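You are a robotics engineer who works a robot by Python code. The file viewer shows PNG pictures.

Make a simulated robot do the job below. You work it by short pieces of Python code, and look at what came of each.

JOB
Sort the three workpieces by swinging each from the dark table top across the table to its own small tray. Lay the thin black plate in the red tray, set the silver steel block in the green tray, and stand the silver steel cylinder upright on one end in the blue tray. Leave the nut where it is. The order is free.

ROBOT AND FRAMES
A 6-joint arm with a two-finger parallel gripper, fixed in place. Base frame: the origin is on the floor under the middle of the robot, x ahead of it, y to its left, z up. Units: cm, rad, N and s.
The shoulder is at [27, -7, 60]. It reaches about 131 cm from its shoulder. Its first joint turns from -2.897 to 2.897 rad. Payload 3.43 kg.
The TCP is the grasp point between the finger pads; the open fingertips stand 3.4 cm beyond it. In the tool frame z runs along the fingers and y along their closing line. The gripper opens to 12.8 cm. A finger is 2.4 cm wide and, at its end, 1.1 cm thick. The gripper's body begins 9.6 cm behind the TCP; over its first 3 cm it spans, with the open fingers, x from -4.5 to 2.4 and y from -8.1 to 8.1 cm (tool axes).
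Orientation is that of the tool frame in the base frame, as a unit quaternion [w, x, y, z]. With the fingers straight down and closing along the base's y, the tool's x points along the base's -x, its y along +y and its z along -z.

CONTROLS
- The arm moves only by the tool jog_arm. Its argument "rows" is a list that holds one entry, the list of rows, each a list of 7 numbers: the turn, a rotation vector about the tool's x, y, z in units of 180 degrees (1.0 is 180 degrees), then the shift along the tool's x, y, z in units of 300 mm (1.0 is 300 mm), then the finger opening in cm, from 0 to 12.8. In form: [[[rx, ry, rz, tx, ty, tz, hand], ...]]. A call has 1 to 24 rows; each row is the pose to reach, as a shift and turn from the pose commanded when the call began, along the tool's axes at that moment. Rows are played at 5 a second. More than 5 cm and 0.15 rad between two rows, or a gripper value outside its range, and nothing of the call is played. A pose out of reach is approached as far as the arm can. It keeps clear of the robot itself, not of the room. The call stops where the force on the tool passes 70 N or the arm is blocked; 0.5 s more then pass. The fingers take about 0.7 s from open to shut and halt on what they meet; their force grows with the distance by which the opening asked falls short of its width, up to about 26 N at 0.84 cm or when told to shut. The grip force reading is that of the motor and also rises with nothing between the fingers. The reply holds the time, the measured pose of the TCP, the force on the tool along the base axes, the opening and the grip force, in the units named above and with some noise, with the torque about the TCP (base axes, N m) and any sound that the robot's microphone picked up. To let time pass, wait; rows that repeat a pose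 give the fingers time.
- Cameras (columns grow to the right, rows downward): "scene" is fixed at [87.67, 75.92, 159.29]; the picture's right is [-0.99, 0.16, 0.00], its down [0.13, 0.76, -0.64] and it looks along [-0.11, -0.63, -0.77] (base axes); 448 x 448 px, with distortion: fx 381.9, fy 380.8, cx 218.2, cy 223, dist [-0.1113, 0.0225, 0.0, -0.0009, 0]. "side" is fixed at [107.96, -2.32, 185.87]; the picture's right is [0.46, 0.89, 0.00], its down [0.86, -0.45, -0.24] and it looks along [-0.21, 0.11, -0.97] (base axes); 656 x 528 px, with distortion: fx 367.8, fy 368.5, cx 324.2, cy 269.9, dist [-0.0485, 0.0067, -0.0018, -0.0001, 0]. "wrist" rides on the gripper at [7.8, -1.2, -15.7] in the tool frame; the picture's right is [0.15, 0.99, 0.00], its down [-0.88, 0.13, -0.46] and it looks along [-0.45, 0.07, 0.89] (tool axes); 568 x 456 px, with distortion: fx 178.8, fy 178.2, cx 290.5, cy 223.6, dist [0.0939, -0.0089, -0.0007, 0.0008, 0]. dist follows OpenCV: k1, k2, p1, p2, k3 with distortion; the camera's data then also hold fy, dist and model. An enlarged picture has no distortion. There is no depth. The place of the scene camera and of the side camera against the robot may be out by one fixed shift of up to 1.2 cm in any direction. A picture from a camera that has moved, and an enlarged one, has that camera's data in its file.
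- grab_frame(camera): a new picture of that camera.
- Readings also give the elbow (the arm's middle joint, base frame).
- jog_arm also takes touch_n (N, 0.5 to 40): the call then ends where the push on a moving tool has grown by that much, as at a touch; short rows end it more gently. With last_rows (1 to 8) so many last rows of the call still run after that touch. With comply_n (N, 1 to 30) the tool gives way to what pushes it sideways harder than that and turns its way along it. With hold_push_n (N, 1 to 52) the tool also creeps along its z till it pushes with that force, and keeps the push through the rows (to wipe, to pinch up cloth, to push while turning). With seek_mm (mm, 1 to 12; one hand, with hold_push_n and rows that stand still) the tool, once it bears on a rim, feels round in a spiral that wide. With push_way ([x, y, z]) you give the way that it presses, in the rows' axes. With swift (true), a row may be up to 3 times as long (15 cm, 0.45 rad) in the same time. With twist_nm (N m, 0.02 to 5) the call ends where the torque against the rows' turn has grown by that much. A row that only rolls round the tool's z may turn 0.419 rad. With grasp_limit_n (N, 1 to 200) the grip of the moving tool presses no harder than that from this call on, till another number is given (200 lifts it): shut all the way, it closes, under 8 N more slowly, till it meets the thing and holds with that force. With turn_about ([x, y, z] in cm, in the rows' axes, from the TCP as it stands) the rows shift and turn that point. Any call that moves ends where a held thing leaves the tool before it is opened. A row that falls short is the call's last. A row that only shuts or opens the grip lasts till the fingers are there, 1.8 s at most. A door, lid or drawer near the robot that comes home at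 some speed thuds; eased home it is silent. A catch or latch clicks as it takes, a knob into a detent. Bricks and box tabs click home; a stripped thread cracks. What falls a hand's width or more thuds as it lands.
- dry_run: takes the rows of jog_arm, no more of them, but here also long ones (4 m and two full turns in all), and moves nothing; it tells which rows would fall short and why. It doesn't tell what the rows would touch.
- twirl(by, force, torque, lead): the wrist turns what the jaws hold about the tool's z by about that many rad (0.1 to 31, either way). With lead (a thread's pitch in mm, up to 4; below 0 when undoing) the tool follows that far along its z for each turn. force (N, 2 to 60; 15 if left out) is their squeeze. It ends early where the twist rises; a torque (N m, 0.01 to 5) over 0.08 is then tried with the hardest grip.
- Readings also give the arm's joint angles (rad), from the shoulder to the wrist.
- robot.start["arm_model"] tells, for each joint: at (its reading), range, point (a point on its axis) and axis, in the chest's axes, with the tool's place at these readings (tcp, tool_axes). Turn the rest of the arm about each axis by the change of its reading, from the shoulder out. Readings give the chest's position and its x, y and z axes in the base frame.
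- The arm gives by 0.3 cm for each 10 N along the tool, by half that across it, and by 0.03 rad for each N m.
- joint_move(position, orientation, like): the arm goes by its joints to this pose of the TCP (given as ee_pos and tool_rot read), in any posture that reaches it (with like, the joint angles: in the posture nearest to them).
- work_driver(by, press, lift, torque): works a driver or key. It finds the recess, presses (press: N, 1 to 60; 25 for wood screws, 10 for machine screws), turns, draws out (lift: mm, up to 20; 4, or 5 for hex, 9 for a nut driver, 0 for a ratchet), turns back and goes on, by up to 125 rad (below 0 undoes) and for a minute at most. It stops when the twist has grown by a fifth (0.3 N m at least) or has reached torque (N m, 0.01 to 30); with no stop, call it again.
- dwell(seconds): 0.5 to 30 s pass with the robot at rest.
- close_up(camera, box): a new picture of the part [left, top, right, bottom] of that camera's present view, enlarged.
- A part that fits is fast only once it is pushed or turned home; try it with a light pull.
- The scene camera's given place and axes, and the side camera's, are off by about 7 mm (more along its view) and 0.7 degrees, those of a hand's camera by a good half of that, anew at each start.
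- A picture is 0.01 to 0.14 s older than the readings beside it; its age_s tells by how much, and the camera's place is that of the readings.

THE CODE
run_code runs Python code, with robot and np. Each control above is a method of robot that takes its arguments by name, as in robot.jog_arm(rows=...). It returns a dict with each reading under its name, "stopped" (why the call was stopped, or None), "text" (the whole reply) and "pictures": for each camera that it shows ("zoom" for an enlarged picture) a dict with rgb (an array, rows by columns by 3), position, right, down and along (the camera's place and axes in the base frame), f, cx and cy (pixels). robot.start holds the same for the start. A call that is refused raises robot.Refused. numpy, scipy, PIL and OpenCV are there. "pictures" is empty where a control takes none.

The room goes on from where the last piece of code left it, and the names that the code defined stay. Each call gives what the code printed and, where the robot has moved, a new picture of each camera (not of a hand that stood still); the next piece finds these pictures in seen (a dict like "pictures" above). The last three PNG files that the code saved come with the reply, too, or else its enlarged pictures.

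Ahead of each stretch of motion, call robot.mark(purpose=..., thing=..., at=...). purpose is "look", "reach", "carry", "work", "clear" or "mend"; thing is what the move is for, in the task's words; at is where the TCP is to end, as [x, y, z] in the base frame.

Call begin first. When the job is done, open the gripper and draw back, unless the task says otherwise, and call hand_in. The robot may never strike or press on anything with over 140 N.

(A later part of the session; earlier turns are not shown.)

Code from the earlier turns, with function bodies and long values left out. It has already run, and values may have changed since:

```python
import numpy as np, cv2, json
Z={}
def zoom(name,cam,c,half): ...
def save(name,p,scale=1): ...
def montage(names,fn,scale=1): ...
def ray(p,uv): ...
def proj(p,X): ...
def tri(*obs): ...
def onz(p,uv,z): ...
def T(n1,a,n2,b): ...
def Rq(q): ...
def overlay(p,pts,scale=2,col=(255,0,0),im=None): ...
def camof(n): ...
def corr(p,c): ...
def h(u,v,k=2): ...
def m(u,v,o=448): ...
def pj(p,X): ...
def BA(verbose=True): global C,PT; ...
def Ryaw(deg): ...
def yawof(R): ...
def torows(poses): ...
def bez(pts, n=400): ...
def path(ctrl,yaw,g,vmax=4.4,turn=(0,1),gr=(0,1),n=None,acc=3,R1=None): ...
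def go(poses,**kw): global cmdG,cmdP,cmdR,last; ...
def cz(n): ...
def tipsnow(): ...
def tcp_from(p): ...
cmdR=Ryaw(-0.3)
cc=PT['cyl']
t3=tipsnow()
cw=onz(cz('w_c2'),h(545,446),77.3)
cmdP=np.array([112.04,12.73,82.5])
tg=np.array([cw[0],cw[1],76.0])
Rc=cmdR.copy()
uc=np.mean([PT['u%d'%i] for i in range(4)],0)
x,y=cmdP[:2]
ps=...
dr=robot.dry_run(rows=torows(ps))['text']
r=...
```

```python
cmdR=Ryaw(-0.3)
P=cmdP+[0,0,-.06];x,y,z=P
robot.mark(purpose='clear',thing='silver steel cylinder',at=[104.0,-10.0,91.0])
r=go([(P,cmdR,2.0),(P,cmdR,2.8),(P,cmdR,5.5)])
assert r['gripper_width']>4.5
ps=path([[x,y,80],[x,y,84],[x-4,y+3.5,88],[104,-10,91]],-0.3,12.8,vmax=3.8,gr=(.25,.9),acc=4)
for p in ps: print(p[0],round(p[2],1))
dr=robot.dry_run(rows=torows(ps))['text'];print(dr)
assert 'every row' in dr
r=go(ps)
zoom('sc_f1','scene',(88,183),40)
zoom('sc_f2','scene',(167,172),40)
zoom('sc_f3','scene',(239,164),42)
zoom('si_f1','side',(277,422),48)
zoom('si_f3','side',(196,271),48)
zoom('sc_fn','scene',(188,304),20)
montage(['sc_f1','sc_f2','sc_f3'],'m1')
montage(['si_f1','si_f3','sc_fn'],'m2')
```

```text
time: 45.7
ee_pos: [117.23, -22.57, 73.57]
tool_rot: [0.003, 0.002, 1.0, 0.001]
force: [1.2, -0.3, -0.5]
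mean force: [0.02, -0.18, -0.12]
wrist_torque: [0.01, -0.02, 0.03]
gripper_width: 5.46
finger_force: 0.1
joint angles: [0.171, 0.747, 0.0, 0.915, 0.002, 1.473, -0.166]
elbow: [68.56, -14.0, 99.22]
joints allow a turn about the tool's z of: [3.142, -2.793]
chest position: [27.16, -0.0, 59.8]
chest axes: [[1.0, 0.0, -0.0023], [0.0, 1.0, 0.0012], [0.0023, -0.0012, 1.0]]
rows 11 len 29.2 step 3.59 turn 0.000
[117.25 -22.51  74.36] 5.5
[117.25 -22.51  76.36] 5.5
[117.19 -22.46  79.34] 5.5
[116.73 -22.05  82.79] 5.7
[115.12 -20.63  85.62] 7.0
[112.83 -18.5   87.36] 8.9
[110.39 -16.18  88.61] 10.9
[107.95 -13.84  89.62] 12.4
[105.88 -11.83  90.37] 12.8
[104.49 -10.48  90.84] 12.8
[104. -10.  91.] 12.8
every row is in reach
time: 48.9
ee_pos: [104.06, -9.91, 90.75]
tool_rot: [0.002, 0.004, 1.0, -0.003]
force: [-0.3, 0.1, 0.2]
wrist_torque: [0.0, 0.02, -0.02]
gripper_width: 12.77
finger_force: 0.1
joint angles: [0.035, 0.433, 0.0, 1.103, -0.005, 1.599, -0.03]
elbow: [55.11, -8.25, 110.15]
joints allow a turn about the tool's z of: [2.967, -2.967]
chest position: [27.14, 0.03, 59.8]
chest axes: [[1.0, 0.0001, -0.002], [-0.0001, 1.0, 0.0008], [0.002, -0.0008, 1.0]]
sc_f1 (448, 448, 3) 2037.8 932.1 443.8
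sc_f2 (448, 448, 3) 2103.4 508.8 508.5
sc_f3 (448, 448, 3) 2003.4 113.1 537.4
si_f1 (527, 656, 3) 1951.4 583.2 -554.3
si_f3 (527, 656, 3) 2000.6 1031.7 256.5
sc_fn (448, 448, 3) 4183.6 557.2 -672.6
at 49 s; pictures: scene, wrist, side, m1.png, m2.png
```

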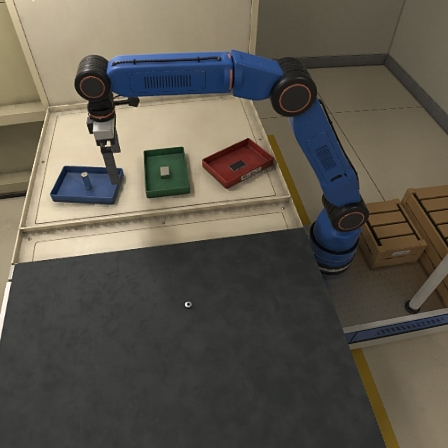

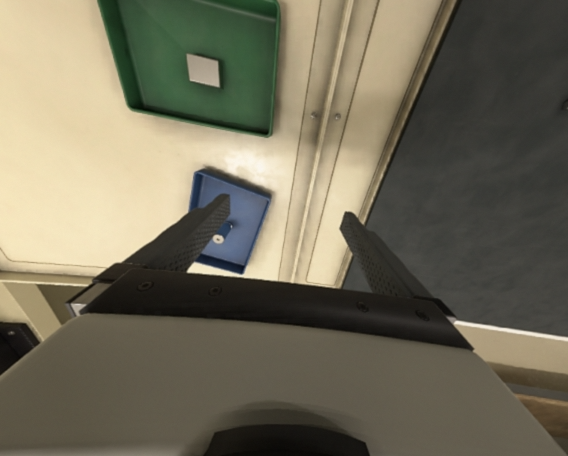

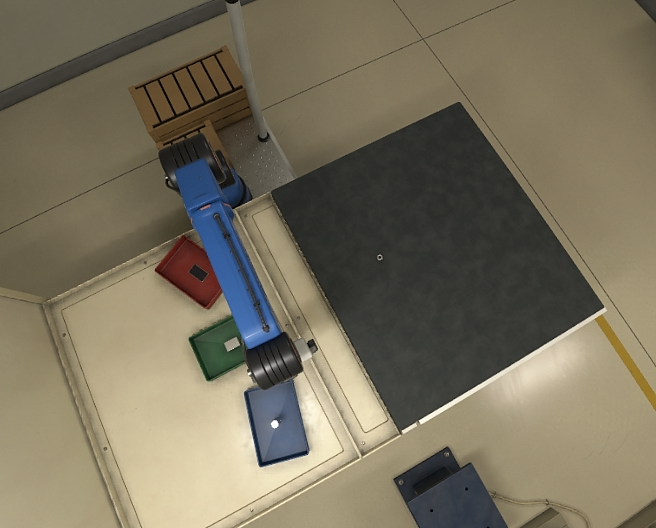

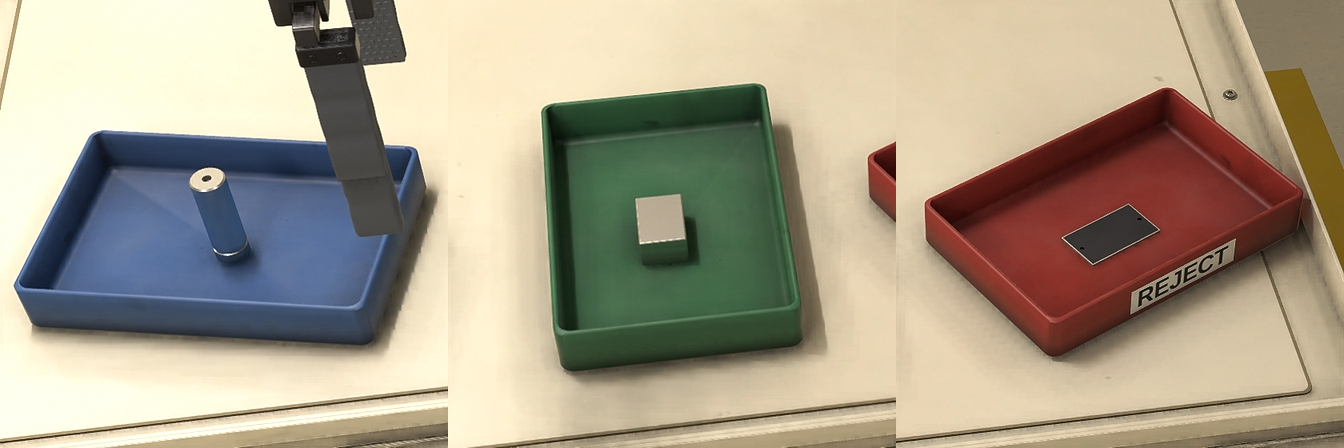

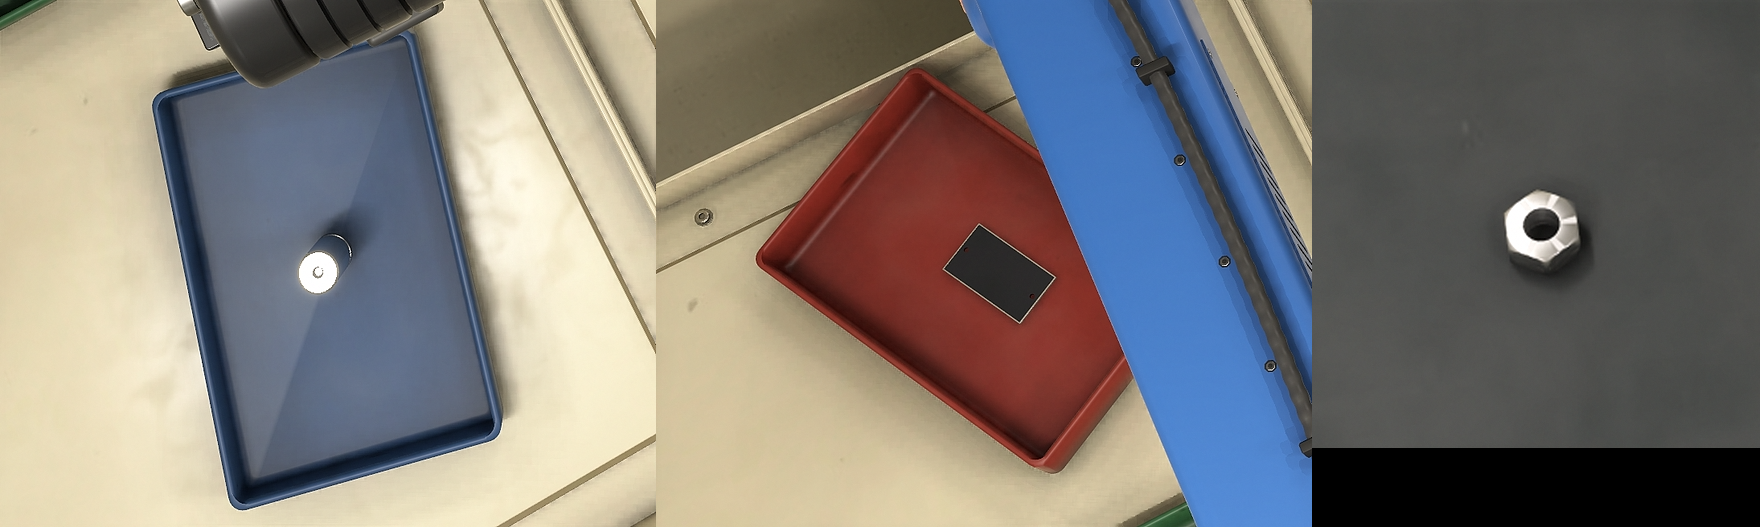

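Request:
hand_in()

```text
Handed in.
```

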